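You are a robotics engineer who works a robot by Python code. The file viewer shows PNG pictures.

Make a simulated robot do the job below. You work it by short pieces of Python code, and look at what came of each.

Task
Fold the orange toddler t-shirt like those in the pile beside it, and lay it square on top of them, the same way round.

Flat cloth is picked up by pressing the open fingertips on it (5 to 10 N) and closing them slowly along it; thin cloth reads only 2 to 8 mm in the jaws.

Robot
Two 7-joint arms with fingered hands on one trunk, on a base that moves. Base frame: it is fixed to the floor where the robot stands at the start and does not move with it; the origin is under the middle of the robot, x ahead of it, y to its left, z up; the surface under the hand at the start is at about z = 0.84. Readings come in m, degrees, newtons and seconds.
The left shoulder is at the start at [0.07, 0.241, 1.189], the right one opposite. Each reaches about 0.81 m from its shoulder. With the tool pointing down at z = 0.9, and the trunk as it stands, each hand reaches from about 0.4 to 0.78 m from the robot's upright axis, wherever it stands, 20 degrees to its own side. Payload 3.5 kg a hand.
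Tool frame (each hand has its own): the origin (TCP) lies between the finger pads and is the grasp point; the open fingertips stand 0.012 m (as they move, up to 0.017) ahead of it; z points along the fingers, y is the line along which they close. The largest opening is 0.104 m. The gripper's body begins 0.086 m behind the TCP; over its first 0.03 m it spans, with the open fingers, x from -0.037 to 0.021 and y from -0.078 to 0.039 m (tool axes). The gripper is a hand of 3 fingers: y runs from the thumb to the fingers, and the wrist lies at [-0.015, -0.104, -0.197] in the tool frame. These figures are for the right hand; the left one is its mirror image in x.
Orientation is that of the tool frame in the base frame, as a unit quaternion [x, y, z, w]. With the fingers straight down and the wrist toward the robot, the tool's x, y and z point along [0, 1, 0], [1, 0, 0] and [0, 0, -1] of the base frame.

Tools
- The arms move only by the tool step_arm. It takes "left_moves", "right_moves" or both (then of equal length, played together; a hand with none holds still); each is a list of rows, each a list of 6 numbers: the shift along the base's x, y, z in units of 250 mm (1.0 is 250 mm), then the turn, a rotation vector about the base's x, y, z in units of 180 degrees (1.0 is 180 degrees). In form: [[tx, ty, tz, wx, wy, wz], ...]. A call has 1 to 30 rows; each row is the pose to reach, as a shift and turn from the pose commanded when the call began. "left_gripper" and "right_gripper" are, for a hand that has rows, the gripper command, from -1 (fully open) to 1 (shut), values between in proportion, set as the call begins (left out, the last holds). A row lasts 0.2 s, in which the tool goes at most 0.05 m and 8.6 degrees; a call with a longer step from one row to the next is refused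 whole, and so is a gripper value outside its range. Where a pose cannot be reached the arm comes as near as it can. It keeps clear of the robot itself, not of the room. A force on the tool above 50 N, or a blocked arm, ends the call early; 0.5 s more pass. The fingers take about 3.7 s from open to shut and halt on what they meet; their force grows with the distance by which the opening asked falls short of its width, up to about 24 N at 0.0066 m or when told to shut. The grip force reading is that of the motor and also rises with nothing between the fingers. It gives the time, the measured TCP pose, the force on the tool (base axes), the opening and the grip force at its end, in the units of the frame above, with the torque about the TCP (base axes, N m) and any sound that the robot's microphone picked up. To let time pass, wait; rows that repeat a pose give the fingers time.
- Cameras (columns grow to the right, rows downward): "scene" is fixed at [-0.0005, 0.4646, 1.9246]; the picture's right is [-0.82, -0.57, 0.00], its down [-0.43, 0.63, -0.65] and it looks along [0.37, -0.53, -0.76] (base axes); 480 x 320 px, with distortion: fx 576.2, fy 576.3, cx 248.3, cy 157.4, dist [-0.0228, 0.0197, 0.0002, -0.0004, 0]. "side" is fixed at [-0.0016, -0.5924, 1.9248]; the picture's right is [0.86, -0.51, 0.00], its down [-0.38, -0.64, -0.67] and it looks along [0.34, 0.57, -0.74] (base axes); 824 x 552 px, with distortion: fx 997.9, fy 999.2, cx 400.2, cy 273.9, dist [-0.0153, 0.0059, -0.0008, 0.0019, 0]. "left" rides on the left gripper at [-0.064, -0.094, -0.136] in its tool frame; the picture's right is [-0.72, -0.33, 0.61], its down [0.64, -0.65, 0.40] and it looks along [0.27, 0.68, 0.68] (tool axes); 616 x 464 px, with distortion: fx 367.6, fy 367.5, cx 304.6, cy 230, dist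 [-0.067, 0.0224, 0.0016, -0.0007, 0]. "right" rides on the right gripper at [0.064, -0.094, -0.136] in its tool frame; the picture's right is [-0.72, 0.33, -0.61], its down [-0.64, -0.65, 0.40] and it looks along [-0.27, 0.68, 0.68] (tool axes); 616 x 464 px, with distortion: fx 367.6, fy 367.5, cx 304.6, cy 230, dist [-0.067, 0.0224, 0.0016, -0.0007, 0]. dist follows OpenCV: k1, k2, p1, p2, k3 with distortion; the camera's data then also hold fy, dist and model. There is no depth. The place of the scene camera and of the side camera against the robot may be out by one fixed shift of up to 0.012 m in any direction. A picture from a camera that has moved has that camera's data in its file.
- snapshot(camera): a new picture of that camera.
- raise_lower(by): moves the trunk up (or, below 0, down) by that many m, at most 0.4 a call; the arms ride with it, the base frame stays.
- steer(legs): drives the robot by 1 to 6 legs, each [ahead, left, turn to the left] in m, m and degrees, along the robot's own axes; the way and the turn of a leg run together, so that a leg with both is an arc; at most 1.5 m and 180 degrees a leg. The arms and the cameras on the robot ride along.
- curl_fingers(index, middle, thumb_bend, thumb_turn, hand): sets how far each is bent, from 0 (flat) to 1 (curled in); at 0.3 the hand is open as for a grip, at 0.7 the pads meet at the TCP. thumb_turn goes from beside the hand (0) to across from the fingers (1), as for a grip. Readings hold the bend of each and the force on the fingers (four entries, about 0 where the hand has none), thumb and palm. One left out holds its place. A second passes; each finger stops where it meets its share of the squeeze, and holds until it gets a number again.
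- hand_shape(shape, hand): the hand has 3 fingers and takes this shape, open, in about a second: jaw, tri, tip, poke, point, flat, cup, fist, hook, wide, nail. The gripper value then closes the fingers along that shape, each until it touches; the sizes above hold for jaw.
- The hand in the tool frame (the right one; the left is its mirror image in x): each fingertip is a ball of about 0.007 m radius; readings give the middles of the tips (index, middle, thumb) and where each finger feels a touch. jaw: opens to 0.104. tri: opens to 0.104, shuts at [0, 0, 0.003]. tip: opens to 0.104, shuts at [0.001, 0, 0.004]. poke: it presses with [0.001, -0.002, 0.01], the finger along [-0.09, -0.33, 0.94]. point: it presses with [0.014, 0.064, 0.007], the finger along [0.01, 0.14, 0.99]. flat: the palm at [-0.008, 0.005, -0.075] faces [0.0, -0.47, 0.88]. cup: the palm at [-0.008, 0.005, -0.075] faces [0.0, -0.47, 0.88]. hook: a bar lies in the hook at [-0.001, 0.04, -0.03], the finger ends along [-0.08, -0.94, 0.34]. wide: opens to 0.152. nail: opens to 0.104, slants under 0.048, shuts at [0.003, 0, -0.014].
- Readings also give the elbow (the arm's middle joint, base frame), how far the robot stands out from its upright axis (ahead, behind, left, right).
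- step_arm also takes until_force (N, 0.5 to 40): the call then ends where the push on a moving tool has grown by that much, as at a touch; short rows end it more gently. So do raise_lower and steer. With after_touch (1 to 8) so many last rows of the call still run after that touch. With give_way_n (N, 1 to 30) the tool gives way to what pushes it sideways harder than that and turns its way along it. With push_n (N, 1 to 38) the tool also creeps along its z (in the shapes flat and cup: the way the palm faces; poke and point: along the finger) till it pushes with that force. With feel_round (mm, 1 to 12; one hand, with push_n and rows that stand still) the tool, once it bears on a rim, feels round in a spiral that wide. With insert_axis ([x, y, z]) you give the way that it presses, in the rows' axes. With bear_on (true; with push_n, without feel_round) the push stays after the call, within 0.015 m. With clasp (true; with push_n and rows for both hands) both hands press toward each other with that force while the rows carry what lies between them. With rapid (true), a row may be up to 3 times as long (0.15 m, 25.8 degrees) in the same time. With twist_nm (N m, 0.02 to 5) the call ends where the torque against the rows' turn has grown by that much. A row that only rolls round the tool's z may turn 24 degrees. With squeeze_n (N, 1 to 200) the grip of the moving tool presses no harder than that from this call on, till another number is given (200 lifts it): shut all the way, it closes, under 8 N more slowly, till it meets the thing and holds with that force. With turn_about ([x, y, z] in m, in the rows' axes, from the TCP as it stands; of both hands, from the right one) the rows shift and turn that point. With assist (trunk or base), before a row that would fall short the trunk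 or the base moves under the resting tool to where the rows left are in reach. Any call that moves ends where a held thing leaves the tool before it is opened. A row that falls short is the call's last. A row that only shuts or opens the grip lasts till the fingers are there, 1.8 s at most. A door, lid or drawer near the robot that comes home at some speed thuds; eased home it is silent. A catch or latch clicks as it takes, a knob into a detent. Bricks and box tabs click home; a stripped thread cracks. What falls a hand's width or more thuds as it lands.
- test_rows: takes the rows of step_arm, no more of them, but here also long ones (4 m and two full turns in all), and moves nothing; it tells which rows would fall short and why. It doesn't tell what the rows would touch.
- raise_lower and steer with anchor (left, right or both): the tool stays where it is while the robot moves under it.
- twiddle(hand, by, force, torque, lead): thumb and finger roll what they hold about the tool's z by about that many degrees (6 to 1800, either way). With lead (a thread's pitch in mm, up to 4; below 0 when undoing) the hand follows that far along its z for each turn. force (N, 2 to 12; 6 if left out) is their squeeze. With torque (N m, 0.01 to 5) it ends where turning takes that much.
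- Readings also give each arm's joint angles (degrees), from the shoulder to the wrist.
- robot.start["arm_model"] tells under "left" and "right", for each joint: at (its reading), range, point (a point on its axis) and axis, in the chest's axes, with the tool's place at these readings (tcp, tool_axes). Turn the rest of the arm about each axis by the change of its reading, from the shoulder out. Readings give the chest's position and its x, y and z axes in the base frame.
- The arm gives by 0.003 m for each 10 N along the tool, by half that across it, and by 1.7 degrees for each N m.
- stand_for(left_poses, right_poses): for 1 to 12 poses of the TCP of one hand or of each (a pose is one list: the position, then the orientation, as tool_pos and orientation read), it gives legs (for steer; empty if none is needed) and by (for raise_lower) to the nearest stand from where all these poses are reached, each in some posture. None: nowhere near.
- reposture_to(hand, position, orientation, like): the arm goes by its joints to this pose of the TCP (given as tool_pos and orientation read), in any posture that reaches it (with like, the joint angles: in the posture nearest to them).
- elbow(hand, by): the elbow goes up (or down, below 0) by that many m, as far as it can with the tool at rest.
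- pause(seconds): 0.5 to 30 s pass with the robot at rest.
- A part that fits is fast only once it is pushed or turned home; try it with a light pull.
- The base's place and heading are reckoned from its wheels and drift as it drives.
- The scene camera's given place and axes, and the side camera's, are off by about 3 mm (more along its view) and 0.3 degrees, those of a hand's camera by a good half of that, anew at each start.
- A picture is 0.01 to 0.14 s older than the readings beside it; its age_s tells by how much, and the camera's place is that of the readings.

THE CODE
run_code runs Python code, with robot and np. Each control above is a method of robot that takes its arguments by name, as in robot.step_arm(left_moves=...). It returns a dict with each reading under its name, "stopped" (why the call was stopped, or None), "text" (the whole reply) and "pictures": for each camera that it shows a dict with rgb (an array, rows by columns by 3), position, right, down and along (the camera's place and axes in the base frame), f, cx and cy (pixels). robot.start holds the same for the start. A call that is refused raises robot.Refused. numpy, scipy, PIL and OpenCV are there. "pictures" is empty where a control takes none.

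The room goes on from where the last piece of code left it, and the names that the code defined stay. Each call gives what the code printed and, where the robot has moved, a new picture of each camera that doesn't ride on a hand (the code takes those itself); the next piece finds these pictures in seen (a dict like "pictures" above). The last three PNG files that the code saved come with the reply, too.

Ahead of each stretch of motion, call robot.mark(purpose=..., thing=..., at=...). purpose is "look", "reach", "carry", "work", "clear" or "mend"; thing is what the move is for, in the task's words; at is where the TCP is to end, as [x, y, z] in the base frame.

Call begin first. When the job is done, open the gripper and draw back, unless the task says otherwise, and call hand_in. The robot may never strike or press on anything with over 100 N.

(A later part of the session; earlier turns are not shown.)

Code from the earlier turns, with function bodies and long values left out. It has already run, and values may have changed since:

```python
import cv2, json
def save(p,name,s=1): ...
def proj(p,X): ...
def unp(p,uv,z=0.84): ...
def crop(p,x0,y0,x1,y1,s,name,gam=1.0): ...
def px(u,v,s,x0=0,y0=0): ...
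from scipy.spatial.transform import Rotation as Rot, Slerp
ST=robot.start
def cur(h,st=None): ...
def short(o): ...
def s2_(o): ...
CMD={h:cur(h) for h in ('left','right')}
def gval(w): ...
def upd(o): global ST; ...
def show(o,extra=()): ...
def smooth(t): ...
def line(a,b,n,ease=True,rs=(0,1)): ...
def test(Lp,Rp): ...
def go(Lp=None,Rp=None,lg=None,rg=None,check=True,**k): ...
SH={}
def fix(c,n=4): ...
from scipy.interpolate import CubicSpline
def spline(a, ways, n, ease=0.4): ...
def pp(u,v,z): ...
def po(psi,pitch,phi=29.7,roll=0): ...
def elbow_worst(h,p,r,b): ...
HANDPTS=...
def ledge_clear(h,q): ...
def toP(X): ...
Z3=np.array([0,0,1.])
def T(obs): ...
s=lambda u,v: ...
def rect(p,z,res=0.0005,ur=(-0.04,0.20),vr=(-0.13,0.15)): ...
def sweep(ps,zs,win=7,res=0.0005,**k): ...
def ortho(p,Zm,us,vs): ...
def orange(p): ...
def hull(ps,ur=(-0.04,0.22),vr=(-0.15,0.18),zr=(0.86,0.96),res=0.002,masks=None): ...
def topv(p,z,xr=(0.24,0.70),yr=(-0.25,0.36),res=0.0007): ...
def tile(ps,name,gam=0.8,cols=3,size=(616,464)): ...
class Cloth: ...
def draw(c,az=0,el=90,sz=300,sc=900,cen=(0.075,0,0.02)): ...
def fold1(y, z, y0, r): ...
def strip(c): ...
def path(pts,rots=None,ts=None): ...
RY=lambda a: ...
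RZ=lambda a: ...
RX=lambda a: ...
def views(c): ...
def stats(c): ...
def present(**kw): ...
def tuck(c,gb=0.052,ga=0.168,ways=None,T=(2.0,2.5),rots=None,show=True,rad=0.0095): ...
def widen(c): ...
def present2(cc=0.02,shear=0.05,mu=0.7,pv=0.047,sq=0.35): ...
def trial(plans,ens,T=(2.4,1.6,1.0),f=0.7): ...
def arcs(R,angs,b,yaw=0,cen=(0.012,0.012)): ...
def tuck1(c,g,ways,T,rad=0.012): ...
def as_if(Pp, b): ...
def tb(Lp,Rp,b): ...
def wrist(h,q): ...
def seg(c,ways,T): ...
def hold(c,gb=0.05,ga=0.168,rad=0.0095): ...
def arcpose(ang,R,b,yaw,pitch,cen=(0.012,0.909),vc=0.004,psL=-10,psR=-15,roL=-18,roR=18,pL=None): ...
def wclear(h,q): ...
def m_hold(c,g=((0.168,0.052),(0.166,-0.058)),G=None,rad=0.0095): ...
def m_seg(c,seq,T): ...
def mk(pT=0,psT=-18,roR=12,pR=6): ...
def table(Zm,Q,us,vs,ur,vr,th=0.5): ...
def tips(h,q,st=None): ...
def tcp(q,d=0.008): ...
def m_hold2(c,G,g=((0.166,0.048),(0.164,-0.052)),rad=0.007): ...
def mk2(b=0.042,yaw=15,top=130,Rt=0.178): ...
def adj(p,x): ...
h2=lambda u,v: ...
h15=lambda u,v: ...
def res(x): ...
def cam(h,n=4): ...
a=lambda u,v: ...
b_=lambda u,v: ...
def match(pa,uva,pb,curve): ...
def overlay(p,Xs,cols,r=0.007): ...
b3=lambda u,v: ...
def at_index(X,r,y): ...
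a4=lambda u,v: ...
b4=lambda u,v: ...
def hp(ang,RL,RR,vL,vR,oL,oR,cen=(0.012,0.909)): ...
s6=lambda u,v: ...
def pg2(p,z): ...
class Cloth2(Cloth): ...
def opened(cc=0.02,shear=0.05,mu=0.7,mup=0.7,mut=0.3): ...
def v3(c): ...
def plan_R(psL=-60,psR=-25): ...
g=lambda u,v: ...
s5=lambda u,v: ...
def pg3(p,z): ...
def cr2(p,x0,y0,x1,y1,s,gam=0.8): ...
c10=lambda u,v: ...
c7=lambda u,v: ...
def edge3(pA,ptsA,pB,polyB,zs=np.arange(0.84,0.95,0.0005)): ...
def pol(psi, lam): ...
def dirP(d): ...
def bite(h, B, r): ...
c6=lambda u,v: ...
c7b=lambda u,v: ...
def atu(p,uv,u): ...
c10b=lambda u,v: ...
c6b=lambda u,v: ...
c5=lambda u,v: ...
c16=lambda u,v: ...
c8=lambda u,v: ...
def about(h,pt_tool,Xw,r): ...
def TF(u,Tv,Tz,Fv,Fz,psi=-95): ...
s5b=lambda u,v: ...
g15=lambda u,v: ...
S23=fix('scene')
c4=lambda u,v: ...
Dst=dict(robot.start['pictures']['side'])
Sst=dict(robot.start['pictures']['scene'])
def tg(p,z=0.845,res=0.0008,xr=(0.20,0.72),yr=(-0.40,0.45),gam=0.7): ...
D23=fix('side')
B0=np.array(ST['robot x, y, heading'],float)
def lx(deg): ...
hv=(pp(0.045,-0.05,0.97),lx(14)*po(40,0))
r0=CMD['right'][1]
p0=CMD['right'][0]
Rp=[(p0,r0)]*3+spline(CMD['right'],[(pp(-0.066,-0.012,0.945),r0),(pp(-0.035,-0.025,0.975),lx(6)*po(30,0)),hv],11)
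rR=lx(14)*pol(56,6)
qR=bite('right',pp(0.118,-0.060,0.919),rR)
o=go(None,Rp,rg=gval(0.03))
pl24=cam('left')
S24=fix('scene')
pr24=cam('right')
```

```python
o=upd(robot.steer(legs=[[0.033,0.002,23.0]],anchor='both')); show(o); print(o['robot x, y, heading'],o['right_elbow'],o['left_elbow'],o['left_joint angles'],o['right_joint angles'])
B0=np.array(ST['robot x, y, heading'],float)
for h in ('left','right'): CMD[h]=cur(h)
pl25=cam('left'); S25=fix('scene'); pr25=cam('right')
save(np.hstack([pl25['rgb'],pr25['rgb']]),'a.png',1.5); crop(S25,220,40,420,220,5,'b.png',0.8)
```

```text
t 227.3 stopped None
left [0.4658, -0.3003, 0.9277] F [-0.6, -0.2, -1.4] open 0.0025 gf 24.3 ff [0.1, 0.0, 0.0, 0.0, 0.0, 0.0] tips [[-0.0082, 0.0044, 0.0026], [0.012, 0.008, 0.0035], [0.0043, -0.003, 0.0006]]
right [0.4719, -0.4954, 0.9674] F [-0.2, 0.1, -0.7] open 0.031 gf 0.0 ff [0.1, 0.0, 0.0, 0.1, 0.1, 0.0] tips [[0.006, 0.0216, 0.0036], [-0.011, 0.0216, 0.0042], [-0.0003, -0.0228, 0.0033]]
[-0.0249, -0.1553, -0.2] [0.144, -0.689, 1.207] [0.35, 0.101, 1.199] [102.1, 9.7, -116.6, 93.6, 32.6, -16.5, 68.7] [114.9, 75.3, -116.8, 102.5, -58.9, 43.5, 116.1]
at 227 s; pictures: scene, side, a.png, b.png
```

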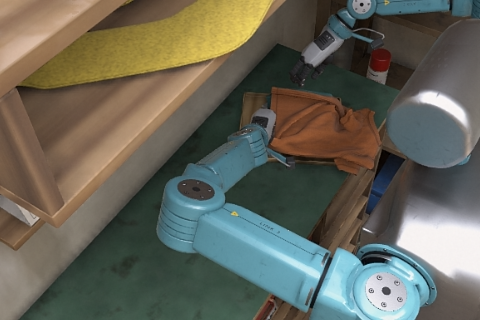

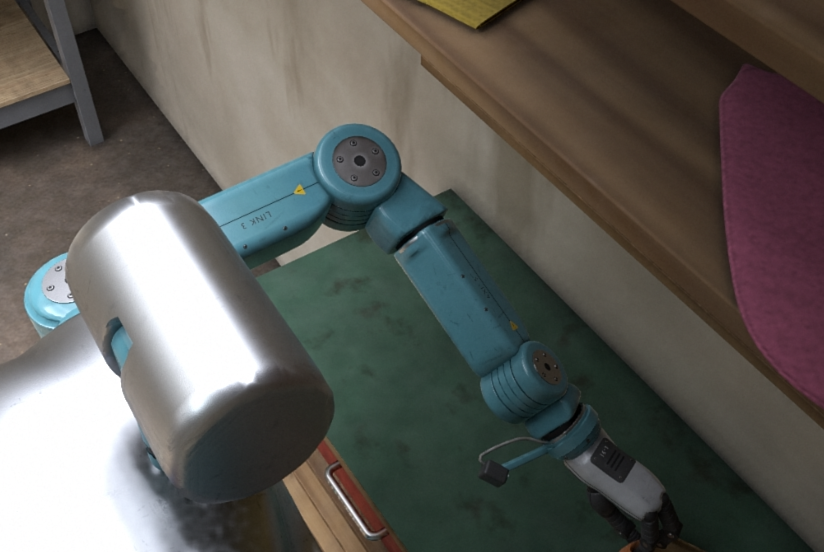

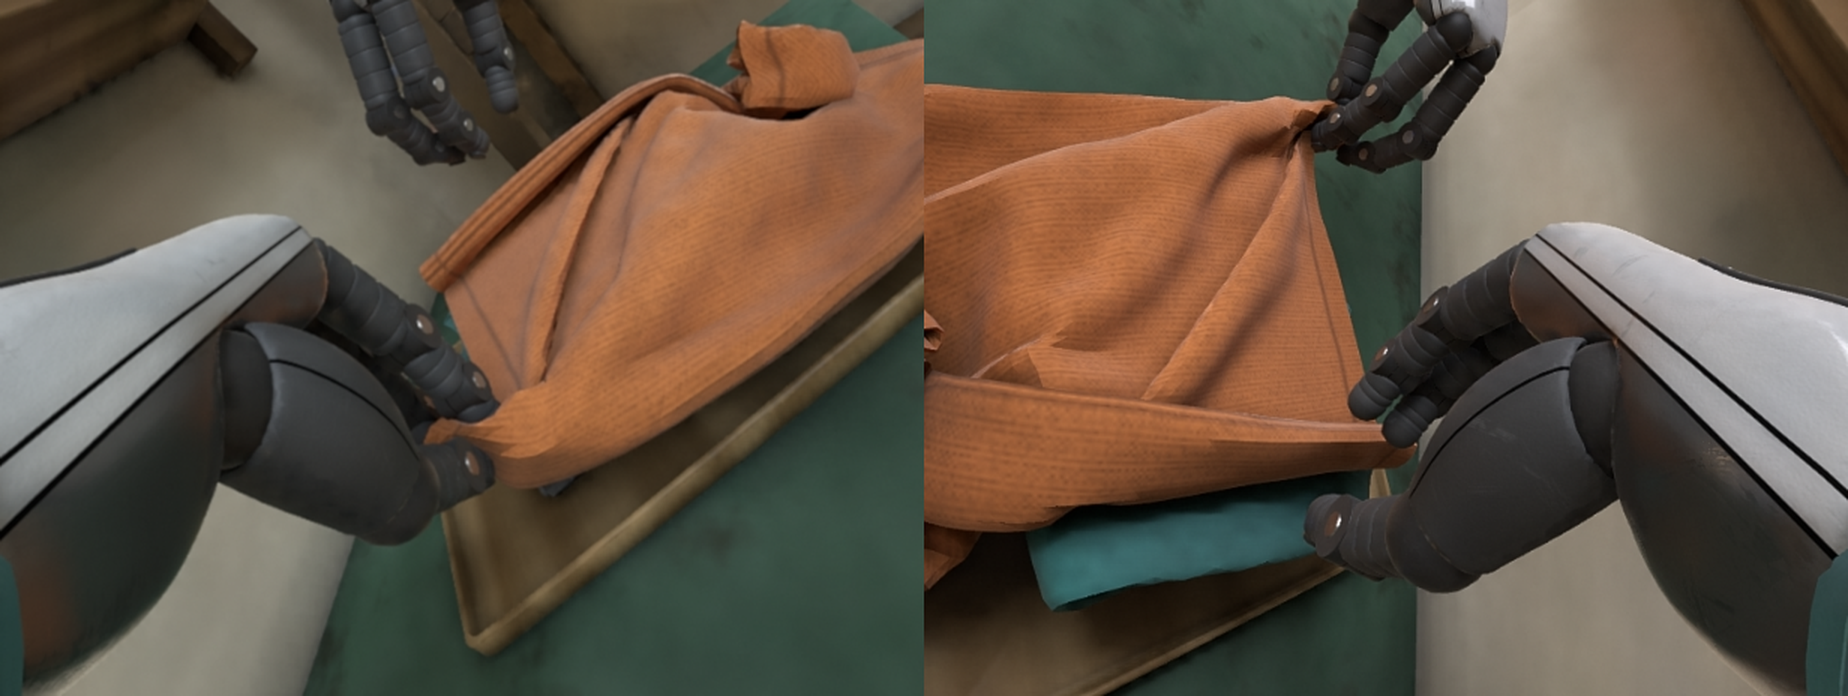

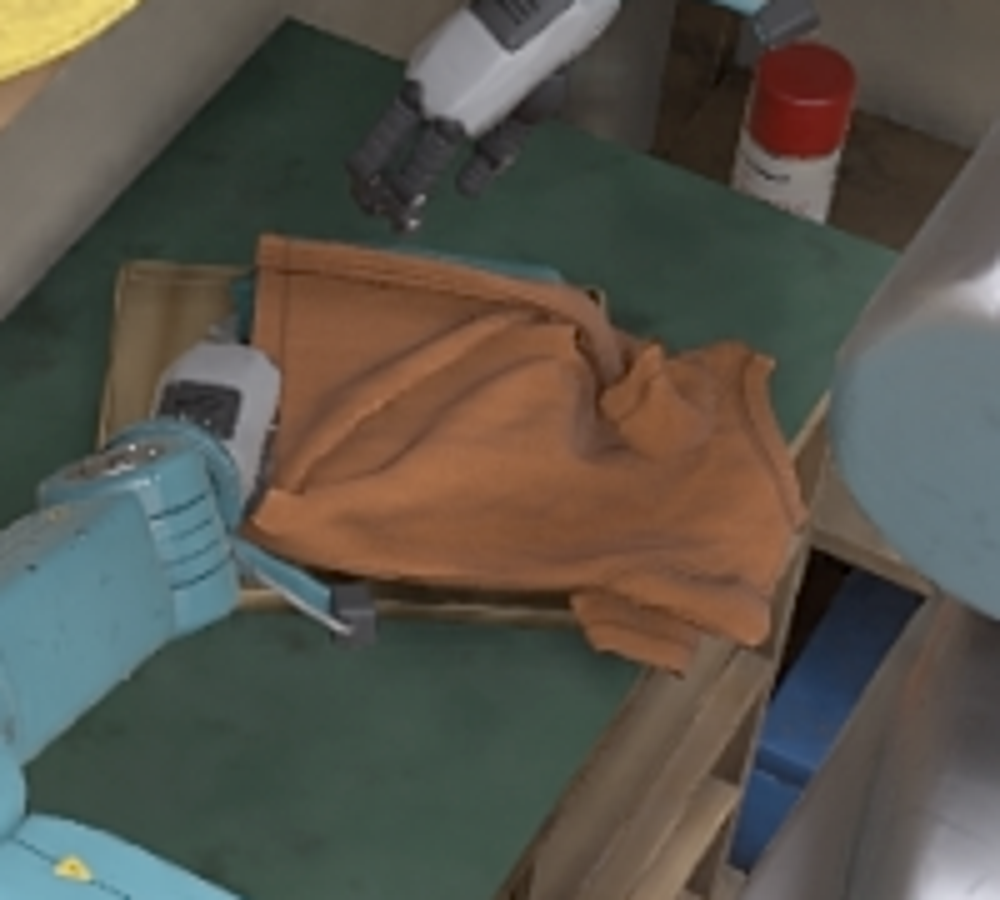

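```python
crop(pr25,240,240,360,340,10,'a.png',0.8); crop(pl25,265,140,345,220,12,'b.png',0.8)
```

```text
at 227 s; pictures: a.png, b.png
```

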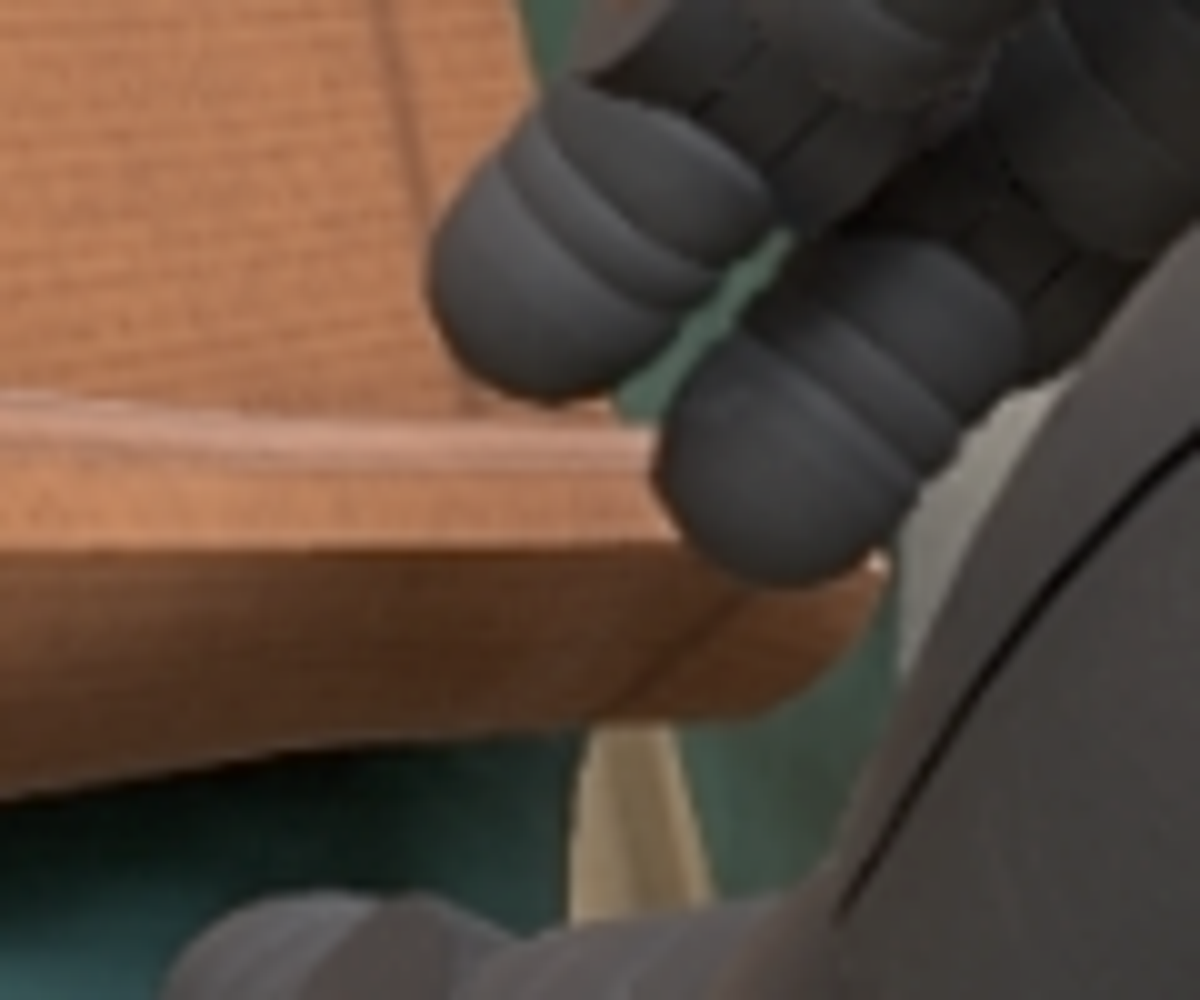

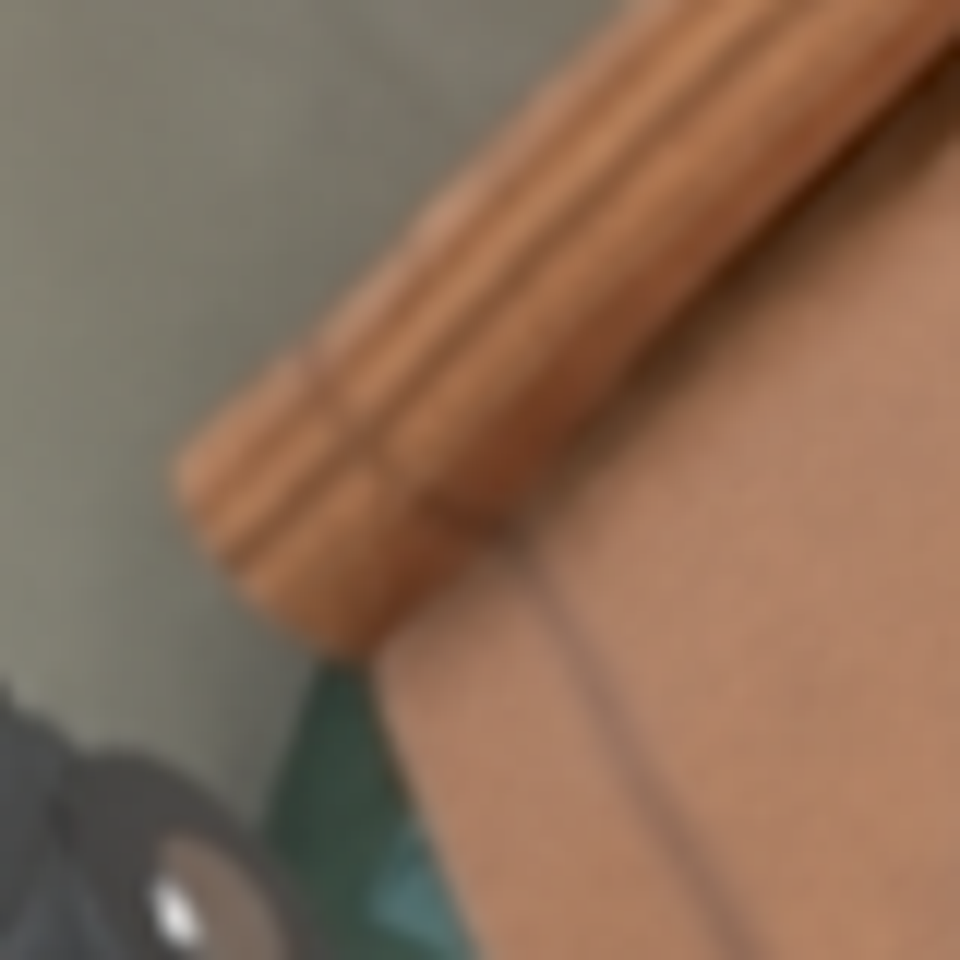

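```python
cr10=lambda u,v: px(u,v,10,240,240); cl12=lambda u,v: px(u,v,12,265,140)
print('top end',T([(pl25,cl12(178,470)),(pr25,cr10(880,555))]))
print('top end2',T([(pl25,cl12(178,470)),(pr25,cr10(850,500))]))
print('inner stitch',T([(pl25,cl12(500,535)),(pr25,cr10(470,412))]))
for z in (0.905,0.915): print(z,[toP(unp(pr25,cr10(*q),z)[0]) for q in [(740,718),(600,715),(300,765),(470,412),(610,405)]])
edge3(pr25,[cr10(*q) for q in [(600,500),(300,505),(0,490)]],pl25,[cl12(*q) for q in [(178,470),(300,355),(450,190),(640,0),(800,-150),(1000,-340)]])
```

```text
top end (array([ 0.1283, -0.0538,  0.9322]), array([0.0004, 0.0004]))
top end2 (array([ 0.1273, -0.0496,  0.9326]), array([0.0005, 0.0005]))
inner stitch (array([ 0.1122, -0.037 ,  0.9145]), array([0.0019, 0.0019]))
0.905 [array([ 0.1454, -0.0642,  0.905 ]), array([ 0.1277, -0.0605,  0.905 ]), array([ 0.0937, -0.0573,  0.905 ]), array([ 0.1212, -0.0361,  0.905 ]), array([ 0.1388, -0.0378,  0.905 ])]
0.915 [array([ 0.1312, -0.0632,  0.915 ]), array([ 0.1146, -0.0597,  0.915 ]), array([ 0.0826, -0.0568,  0.915 ]), array([ 0.1085, -0.0368,  0.915 ]), array([ 0.125 , -0.0383,  0.915 ])]
[ 0.0946 -0.0452  0.9345] 0.22
[ 0.0655 -0.0413  0.935 ] 0.23
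[ 0.0443 -0.037   0.933 ] 3.9
at 227 s; pictures: none, as the robot has not moved
```

```python
rR=lx(13)*pol(62,6); qR=bite('right',pp(0.109,-0.049,0.9175),rR); pre=(qR[0]+Z3*0.03,rR)
Rp=spline(CMD['right'],[pre],6)+line(pre,qR,4)
print(s2_(test(None,Rp)),[round(wclear('right',q),3) for q in Rp],[round(ledge_clear('right',q),3) for q in Rp])
o=go(None,Rp,rg=gval(0.035)); show(o); print(tips('right',cur('right')))
pl26=cam('left'); pr26=cam('right')
crop(pr26,180,200,400,400,5,'a.png',0.8); crop(pl26,240,90,400,250,6,'b.png',0.8)
```

```text
['l:ok', 'r:ok'] [np.float64(0.173), np.float64(0.156), np.float64(0.137), np.float64(0.117), np.float64(0.1), np.float64(0.087), np.float64(0.089), np.float64(0.092), np.float64(0.095), np.float64(0.098)] [0.112, 0.107, 0.099, 0.09, 0.082, 0.077, 0.081, 0.087, 0.094, 0.098]
t 229.7 stopped None
left [0.4657, -0.3001, 0.9278] F [-0.5, -0.2, -1.3] open 0.0025 gf 24.3 ff [0.1, 0.1, 0.0, 0.0, 0.0, 0.0] tips [[-0.0082, 0.0044, 0.0026], [0.012, 0.008, 0.0035], [0.0043, -0.003, 0.0006]]
right [0.5259, -0.4608, 0.9213] F [-0.2, 0.3, -0.1] open 0.035 gf 0.1 ff [0.0, 0.0, 0.1, 0.1, 0.3, 0.1] tips [[0.0065, 0.0249, 0.0048], [-0.0108, 0.0234, 0.0046], [-0.0002, -0.0246, 0.0034]]
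[array([ 0.1147, -0.0237,  0.9176]), array([ 0.1289, -0.0329,  0.9216]), array([ 0.098 , -0.0707,  0.9156])]
at 230 s; pictures: scene, side, a.png, b.png
```

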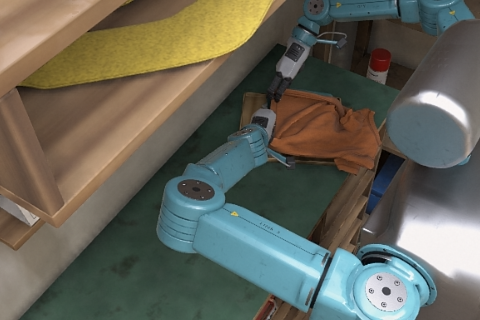

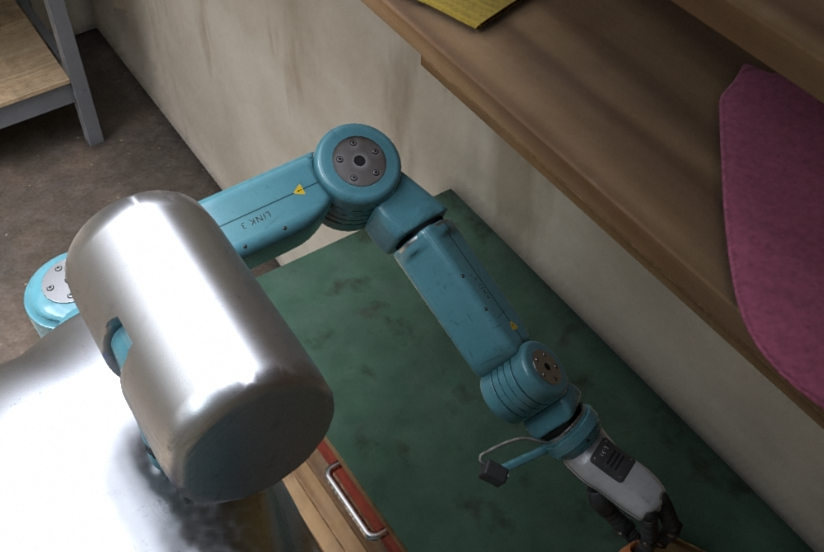

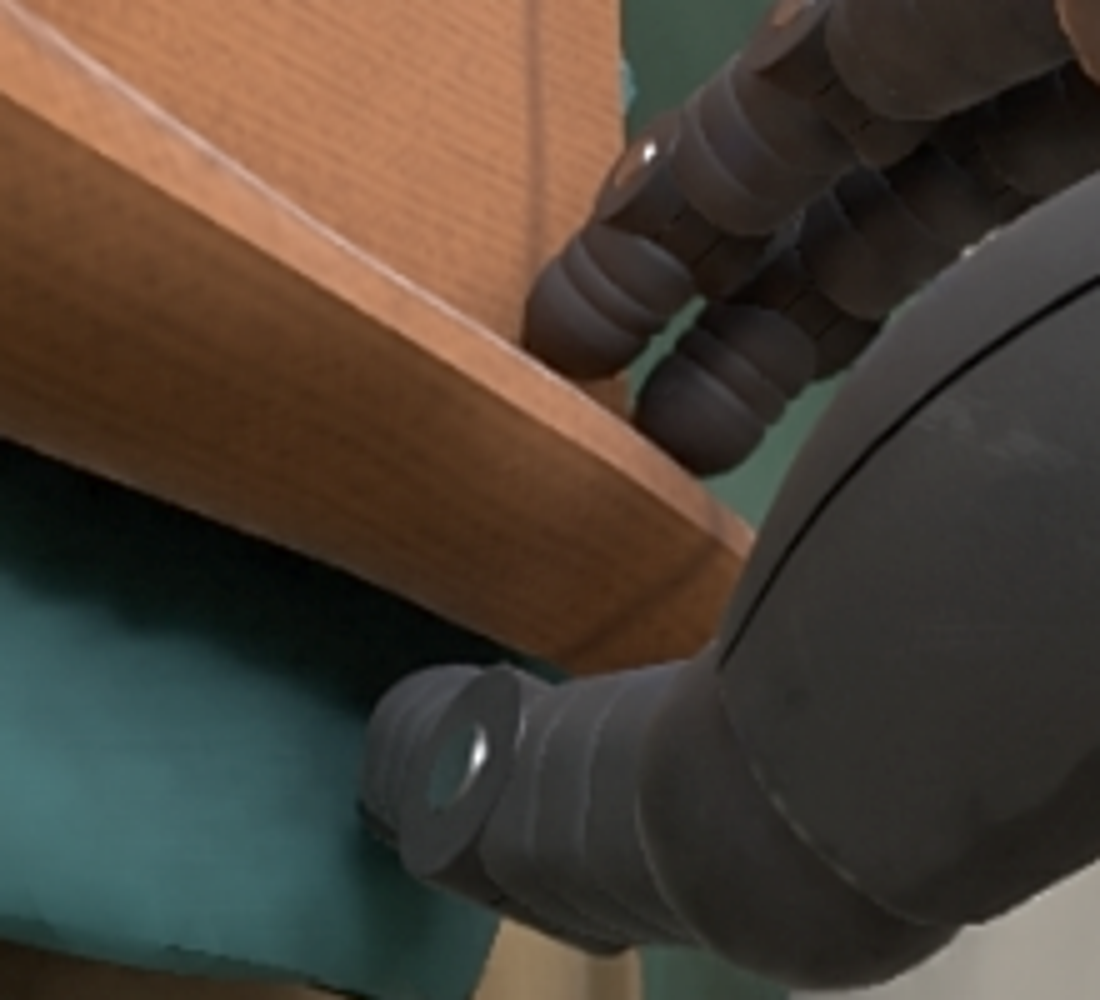

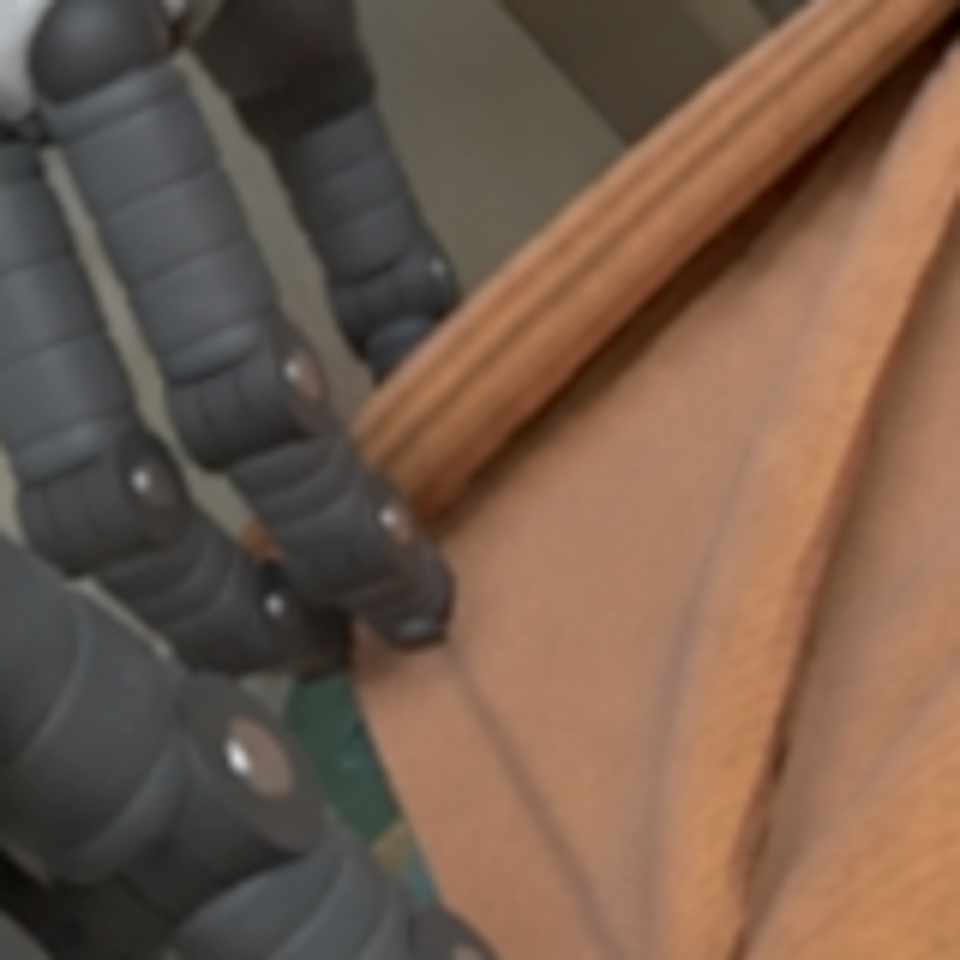

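```python
o=go(None,[CMD['right']],rg=1); show(o); print(tips('right',cur('right')))
pl27=cam('left'); pr27=cam('right')
crop(pr27,180,200,400,400,5,'a.png',0.8); crop(pl27,240,90,400,250,6,'b.png',0.8)
```

```text
t 232.0 stopped None
left [0.4657, -0.3, 0.9278] F [-0.8, -0.3, -1.4] open 0.0025 gf 24.0 ff [0.0, 0.0, 0.0, 0.0, 0.0, 0.0] tips [[-0.0082, 0.0044, 0.0026], [0.012, 0.008, 0.0035], [0.0043, -0.003, 0.0006]]
right [0.5258, -0.4609, 0.9214] F [0.0, 0.4, 0.0] open 0.0 gf 23.8 ff [0.1, 0.0, 0.0, 0.1, 0.0, 0.1] tips [[0.0064, 0.0011, 0.0036], [-0.0097, -0.0001, 0.005], [-0.0003, -0.0096, 0.0043]]
[array([ 0.1037, -0.0449,  0.9166]), array([ 0.1173, -0.0533,  0.9188]), array([ 0.1048, -0.0575,  0.9164])]
at 232 s; pictures: scene, side, a.png, b.png
```

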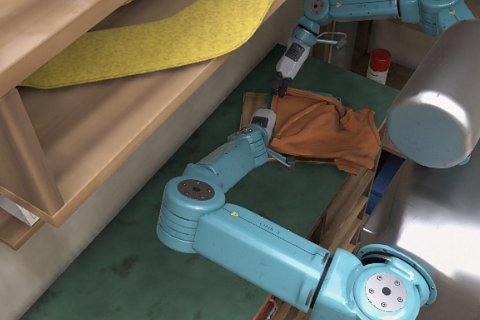

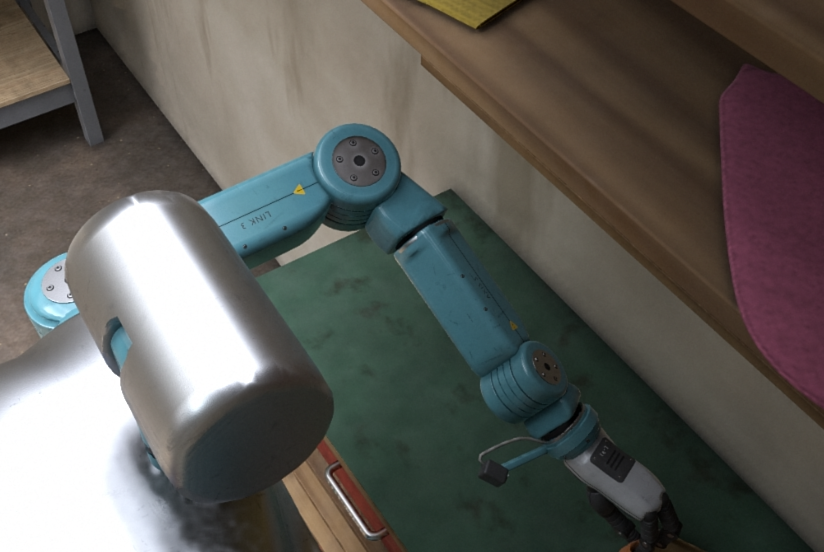

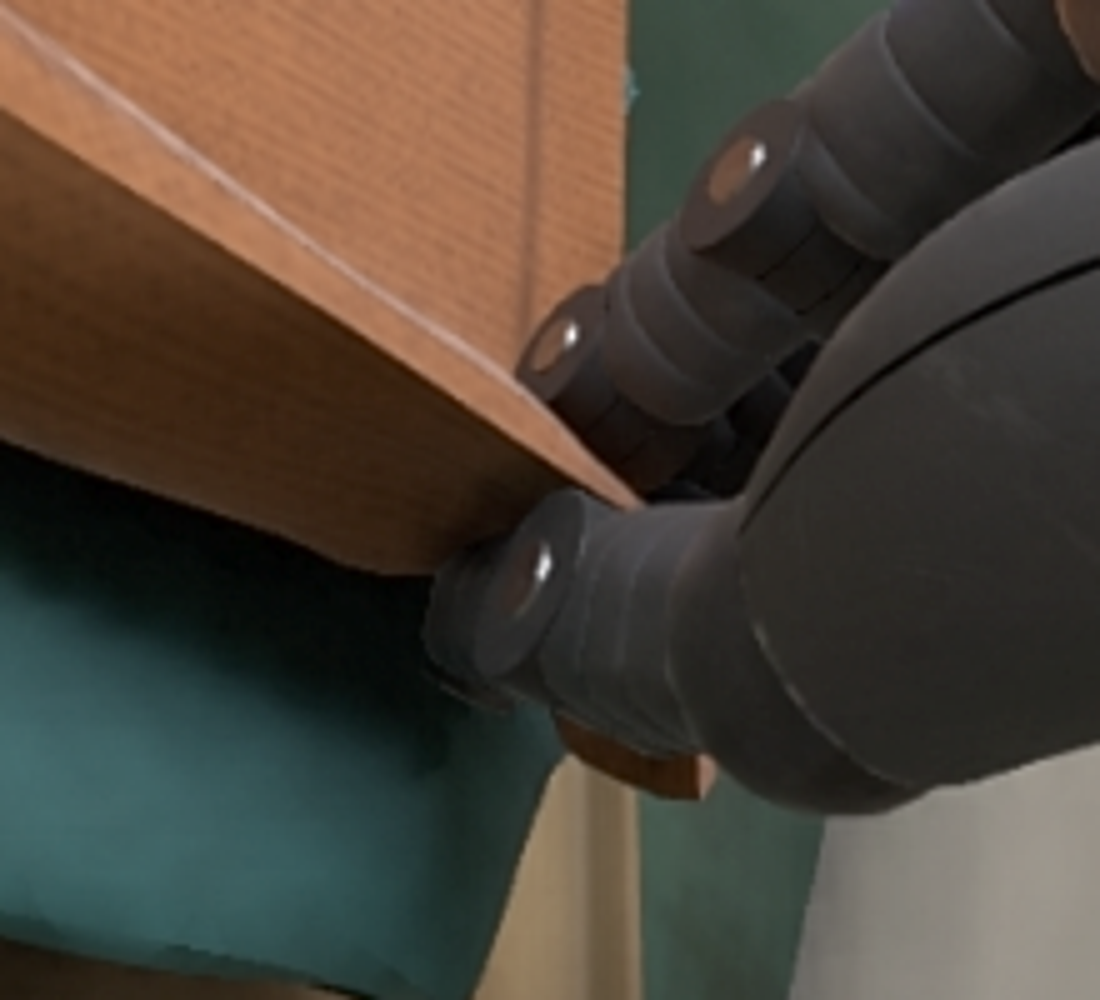

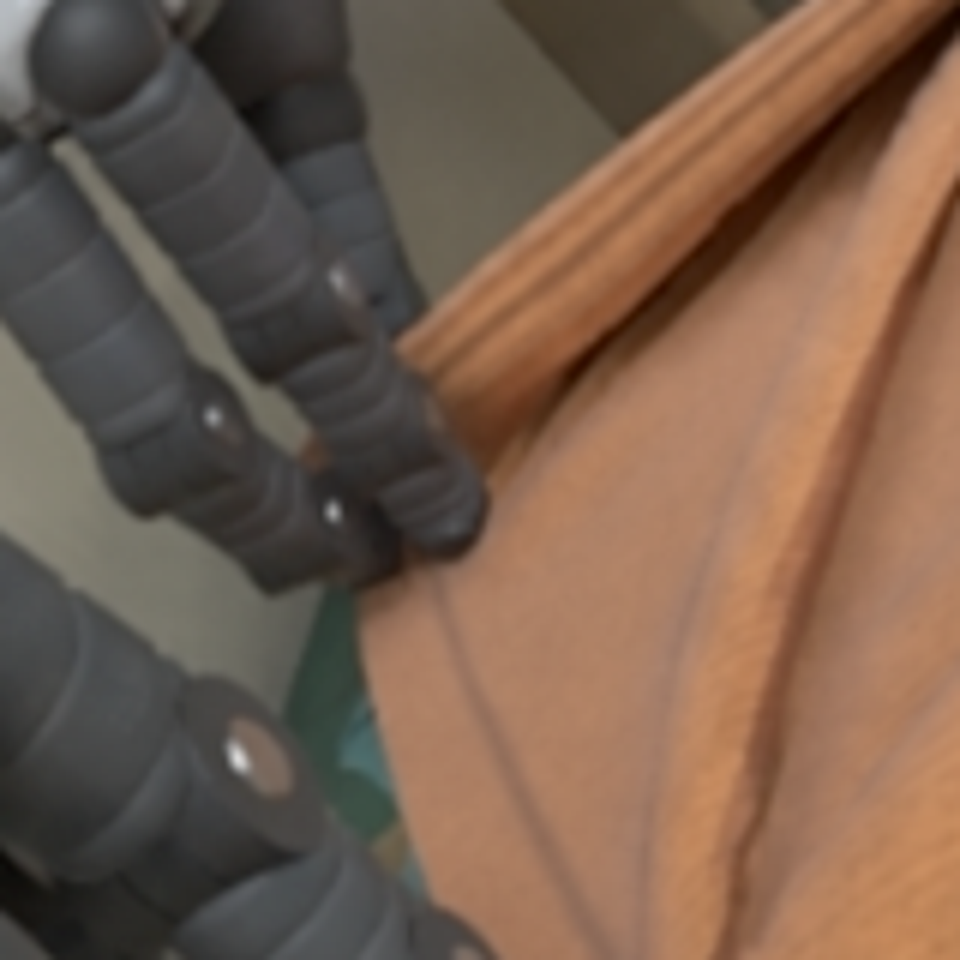

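```python
def hb(head,lam=0,lxx=0): return lx(lxx)*pol(head-29.7,lam)
def pair(M,th,s,hl,hr,ll,lr,xl=0,xr=0):
    e=np.array([-np.sin(np.radians(th)),np.cos(np.radians(th)),0]); M=np.array(M,float)
    return (M+e*s/2,hb(th+hl,ll,xl)),(M-e*s/2,hb(th+hr,lr,xr))
W_=[pair((0.475,-0.383,0.985),18,0.178,-84,71,22,10,0,12),pair((0.41,-0.365,1.11),10,0.182,-78,70,30,25,3,10),pair((0.36,-0.30,1.215),4,0.185,-72,70,38,38,5,8),pair((0.345,-0.155,1.235),2,0.185,-70,70,40,40,5,5)]
def two(W_,n):
    # both hands on a common time base
    PL=[CMD['left']]+[w[0] for w in W_]; PR=[CMD['right']]+[w[1] for w in W_]
    def dist(P): return np.array([max(np.linalg.norm(P[i+1][0]-P[i][0]),(P[i+1][1]*P[i][1].inv()).magnitude()*0.2) for i in range(len(P)-1)])
    d=np.r_[0,np.cumsum(np.maximum(dist(PL),dist(PR))+1e-6)]; d/=d[-1]; out=[]
    for P_ in (PL,PR):
        cs=CubicSpline(d,np.array([q[0] for q in P_]),bc_type='natural'); sl=Slerp(d,Rot.concatenate([q[1] for q in P_]))
        out.append([(cs(s),sl(s)) for s in [min(1,0.6*i/n+0.4*smooth(i/n)) for i in range(1,n+1)]])
    return out
Lp,Rp=two(W_,24)
o=test(Lp,Rp); print(short(o))
print('wclear',min(wclear('right',q) for q in Rp),min(wclear('left',q) for q in Lp),min(ledge_clear('right',q) for q in Rp))
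print('elbow',[round(elbow_worst('right',*q,(*B0,0))[0][1],3) for q in Rp[::2]],'wrist y',min(wrist('right',q)[1] for q in Rp))
# lay-down, as if from the other stand
BL=(-0.06,0.04,0)
Wl=[pair((0.30,0.04,1.20),2,0.185,-70,70,40,40,5,5),pair((0.40,0.04,1.06),2,0.188,-65,65,30,30,8,8),pair((0.52,0.044,0.93),2,0.19,-58,58,18,18,12,12),pair((0.605,0.047,0.865),2,0.19,-52,52,8,8,15,15)]
LL=Lp[3::4]+as_if([w[0] for w in Wl],BL); RR=Rp[3::4]+as_if([w[1] for w in Wl],BL)
print(short(test(LL,RR)))
```

```text
['l:ok', 'r:ok']
wclear 0.09725025397820598 0.17347692641191081 0.08282652841376278
elbow [np.float64(-0.637), np.float64(-0.647), np.float64(-0.659), np.float64(-0.672), np.float64(-0.684), np.float64(-0.691), np.float64(-0.695), np.float64(-0.697), np.float64(-0.697), np.float64(-0.694), np.float64(-0.689), np.float64(-0.681)] wrist y -0.6319643793727183
['l:ok', 'r:ok']
at 232 s; pictures: scene, side
```

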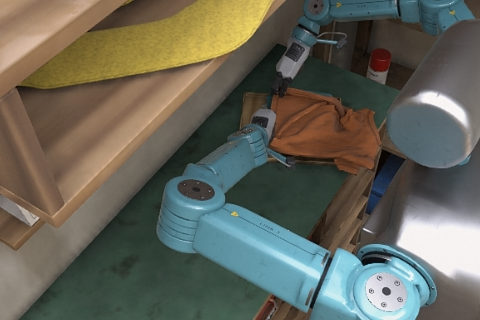

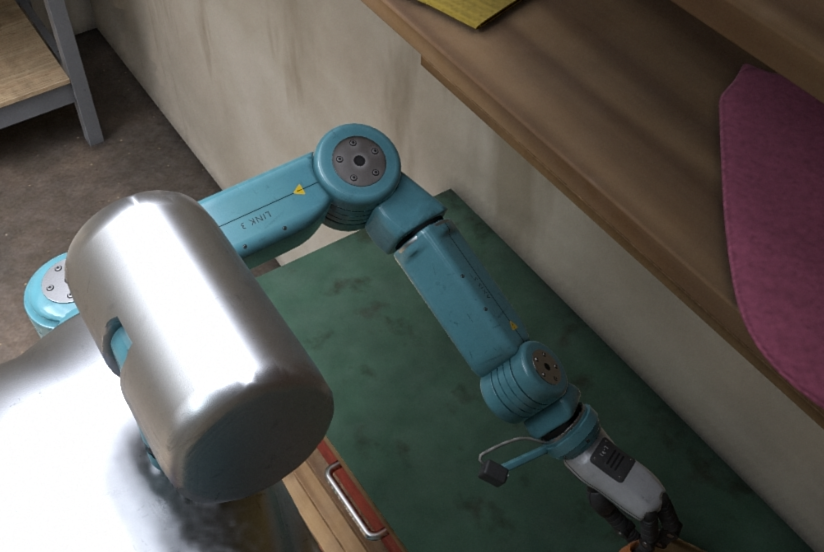

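```python
robot.mark(purpose='mend',thing='orange t-shirt: lift it by the hem to lay it flat on the table again',at=[0.345,-0.155,1.235])
o=go(Lp,Rp); show(o); print(o['right_elbow'],o['left_elbow'],o['left_joint angles'],o['right_joint angles'])
pl28=cam('left'); pr28=cam('right'); S28=fix('scene'); D28=fix('side')
save(np.hstack([pl28['rgb'],pr28['rgb']]),'a.png',1.5); save(S28,'b.png',2.5)
```

```text
t 238.5 stopped None
left [0.3421, -0.0625, 1.235] F [-1.0, -0.1, -2.3] open 0.0025 gf 23.7 ff [0.0, 0.0, 0.1, 0.0, 0.1, 0.0] tips [[-0.0082, 0.0044, 0.0026], [0.012, 0.008, 0.0035], [0.0043, -0.003, 0.0006]]
right [0.348, -0.2471, 1.2349] F [0.6, 1.2, 1.5] open 0.0 gf 24.3 ff [0.0, 0.1, 0.0, 0.0, 0.1, 0.0] tips [[0.0063, 0.0024, 0.0043], [-0.0102, -0.0009, 0.0039], [-0.0001, -0.0084, 0.0036]]
[0.147, -0.681, 1.256] [0.208, 0.325, 1.117] [64.4, 56.9, -16.1, 138.4, 98.8, -54.5, 6.6] [132.8, 71.5, -98.9, 134.3, -45.7, 22.1, 155.5]
at 239 s; pictures: scene, side, a.png, b.png
```

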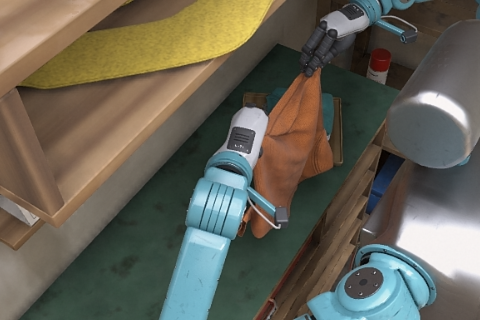

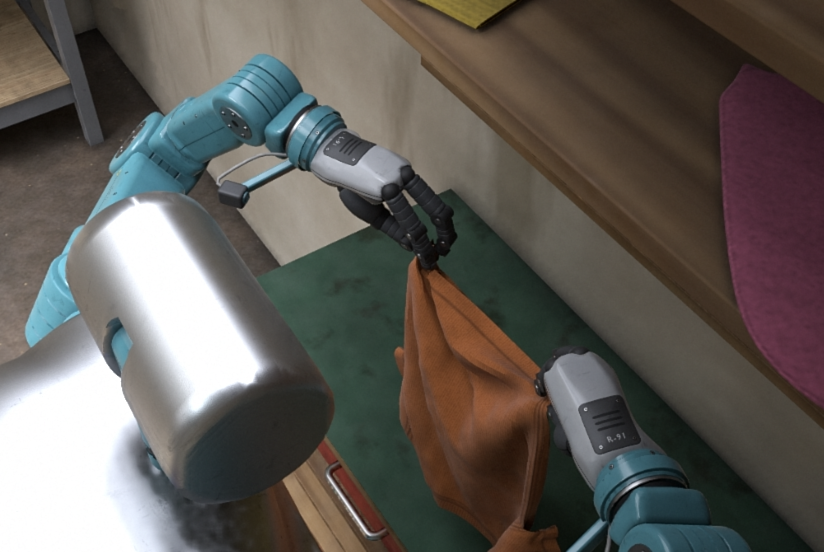

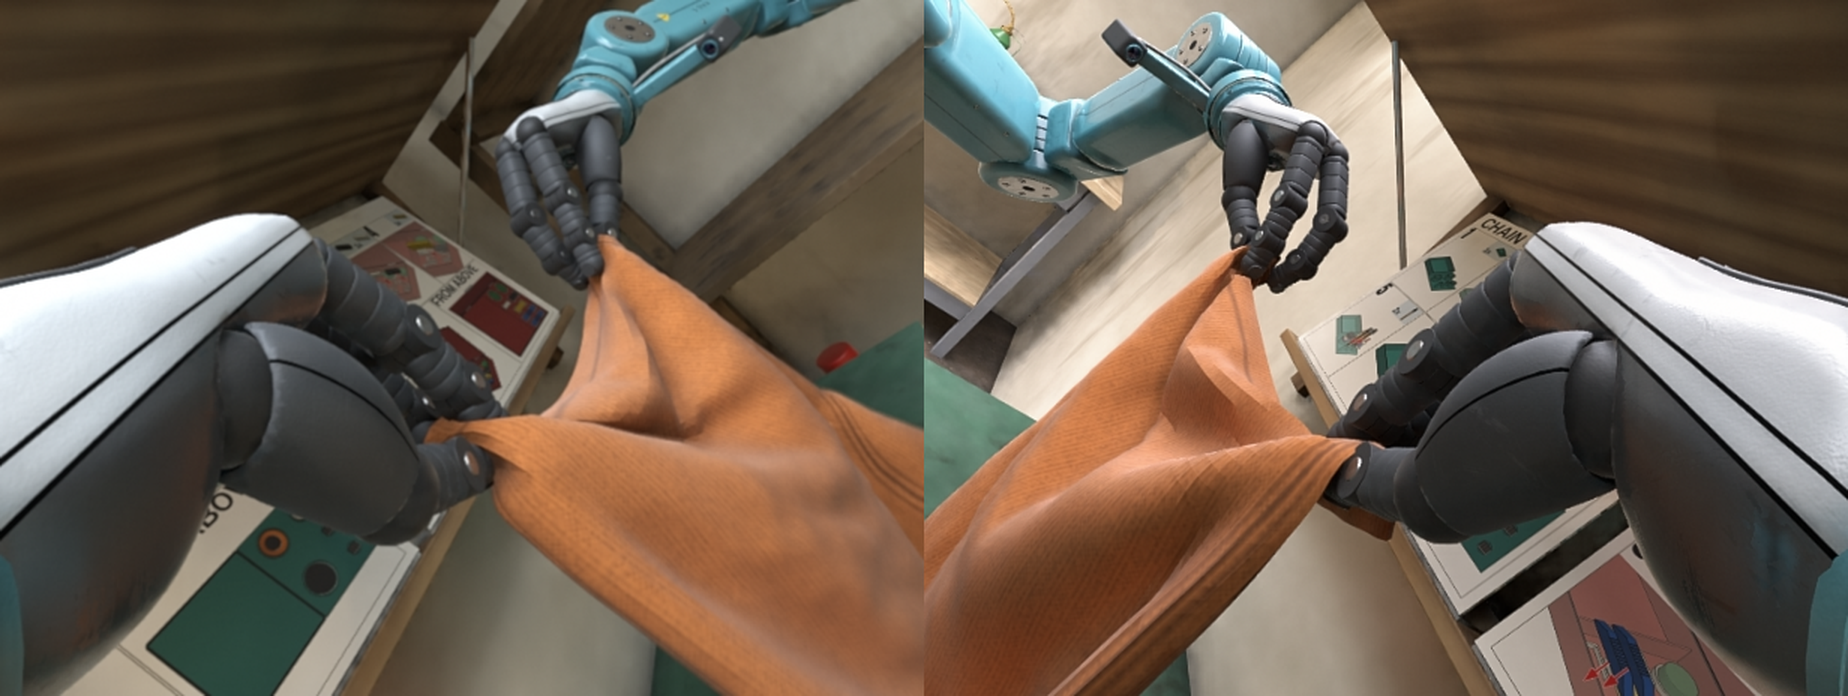

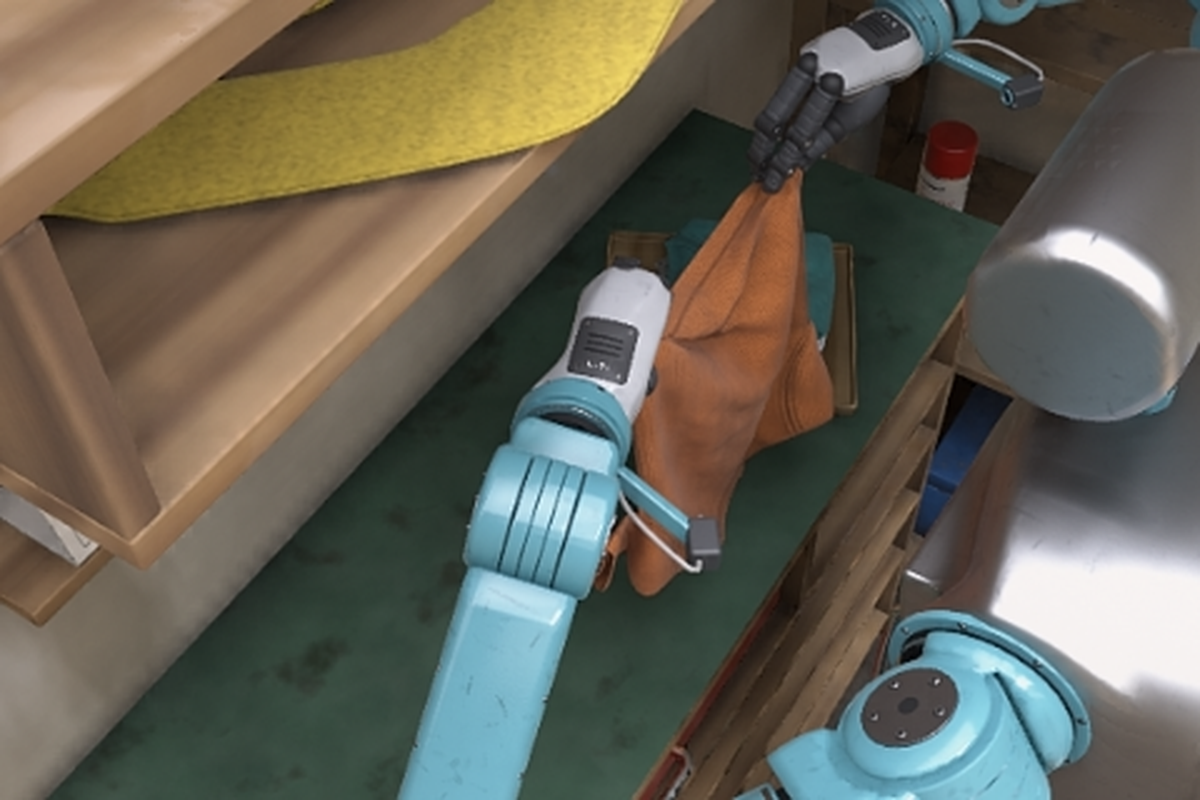

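```python
o=upd(robot.steer(legs=[[-0.036,0.195,0]])); show(o); print(o['robot x, y, heading'])
B0=np.array(ST['robot x, y, heading'],float)
for h in ('left','right'): CMD[h]=cur(h)
pl29=cam('left'); pr29=cam('right'); S29=fix('scene'); D29=fix('side')
save(np.hstack([pl29['rgb'],pr29['rgb']]),'a.png',1.5); crop(D29,280,60,620,520,2,'b.png',0.75); crop(S29,100,100,380,320,4,'c.png',0.8)
```

```text
t 242.3 stopped None
left [0.3063, 0.1313, 1.235] F [-0.5, -0.3, -2.4] open 0.0025 gf 24.1 ff [0.1, 0.0, 0.1, 0.0, 0.0, 0.0] tips [[-0.0082, 0.0044, 0.0026], [0.012, 0.008, 0.0035], [0.0043, -0.003, 0.0006]]
right [0.3125, -0.0533, 1.2352] F [0.1, 1.0, 0.1] open 0.0 gf 23.8 ff [0.0, 0.0, 0.0, 0.1, 0.0, 0.1] tips [[0.0059, 0.0035, 0.0042], [-0.0102, -0.0009, 0.0039], [-0.0001, -0.0084, 0.0036]]
[-0.0575, 0.0301, -0.7]
at 243 s; pictures: scene, side, a.png, b.png, c.png
```

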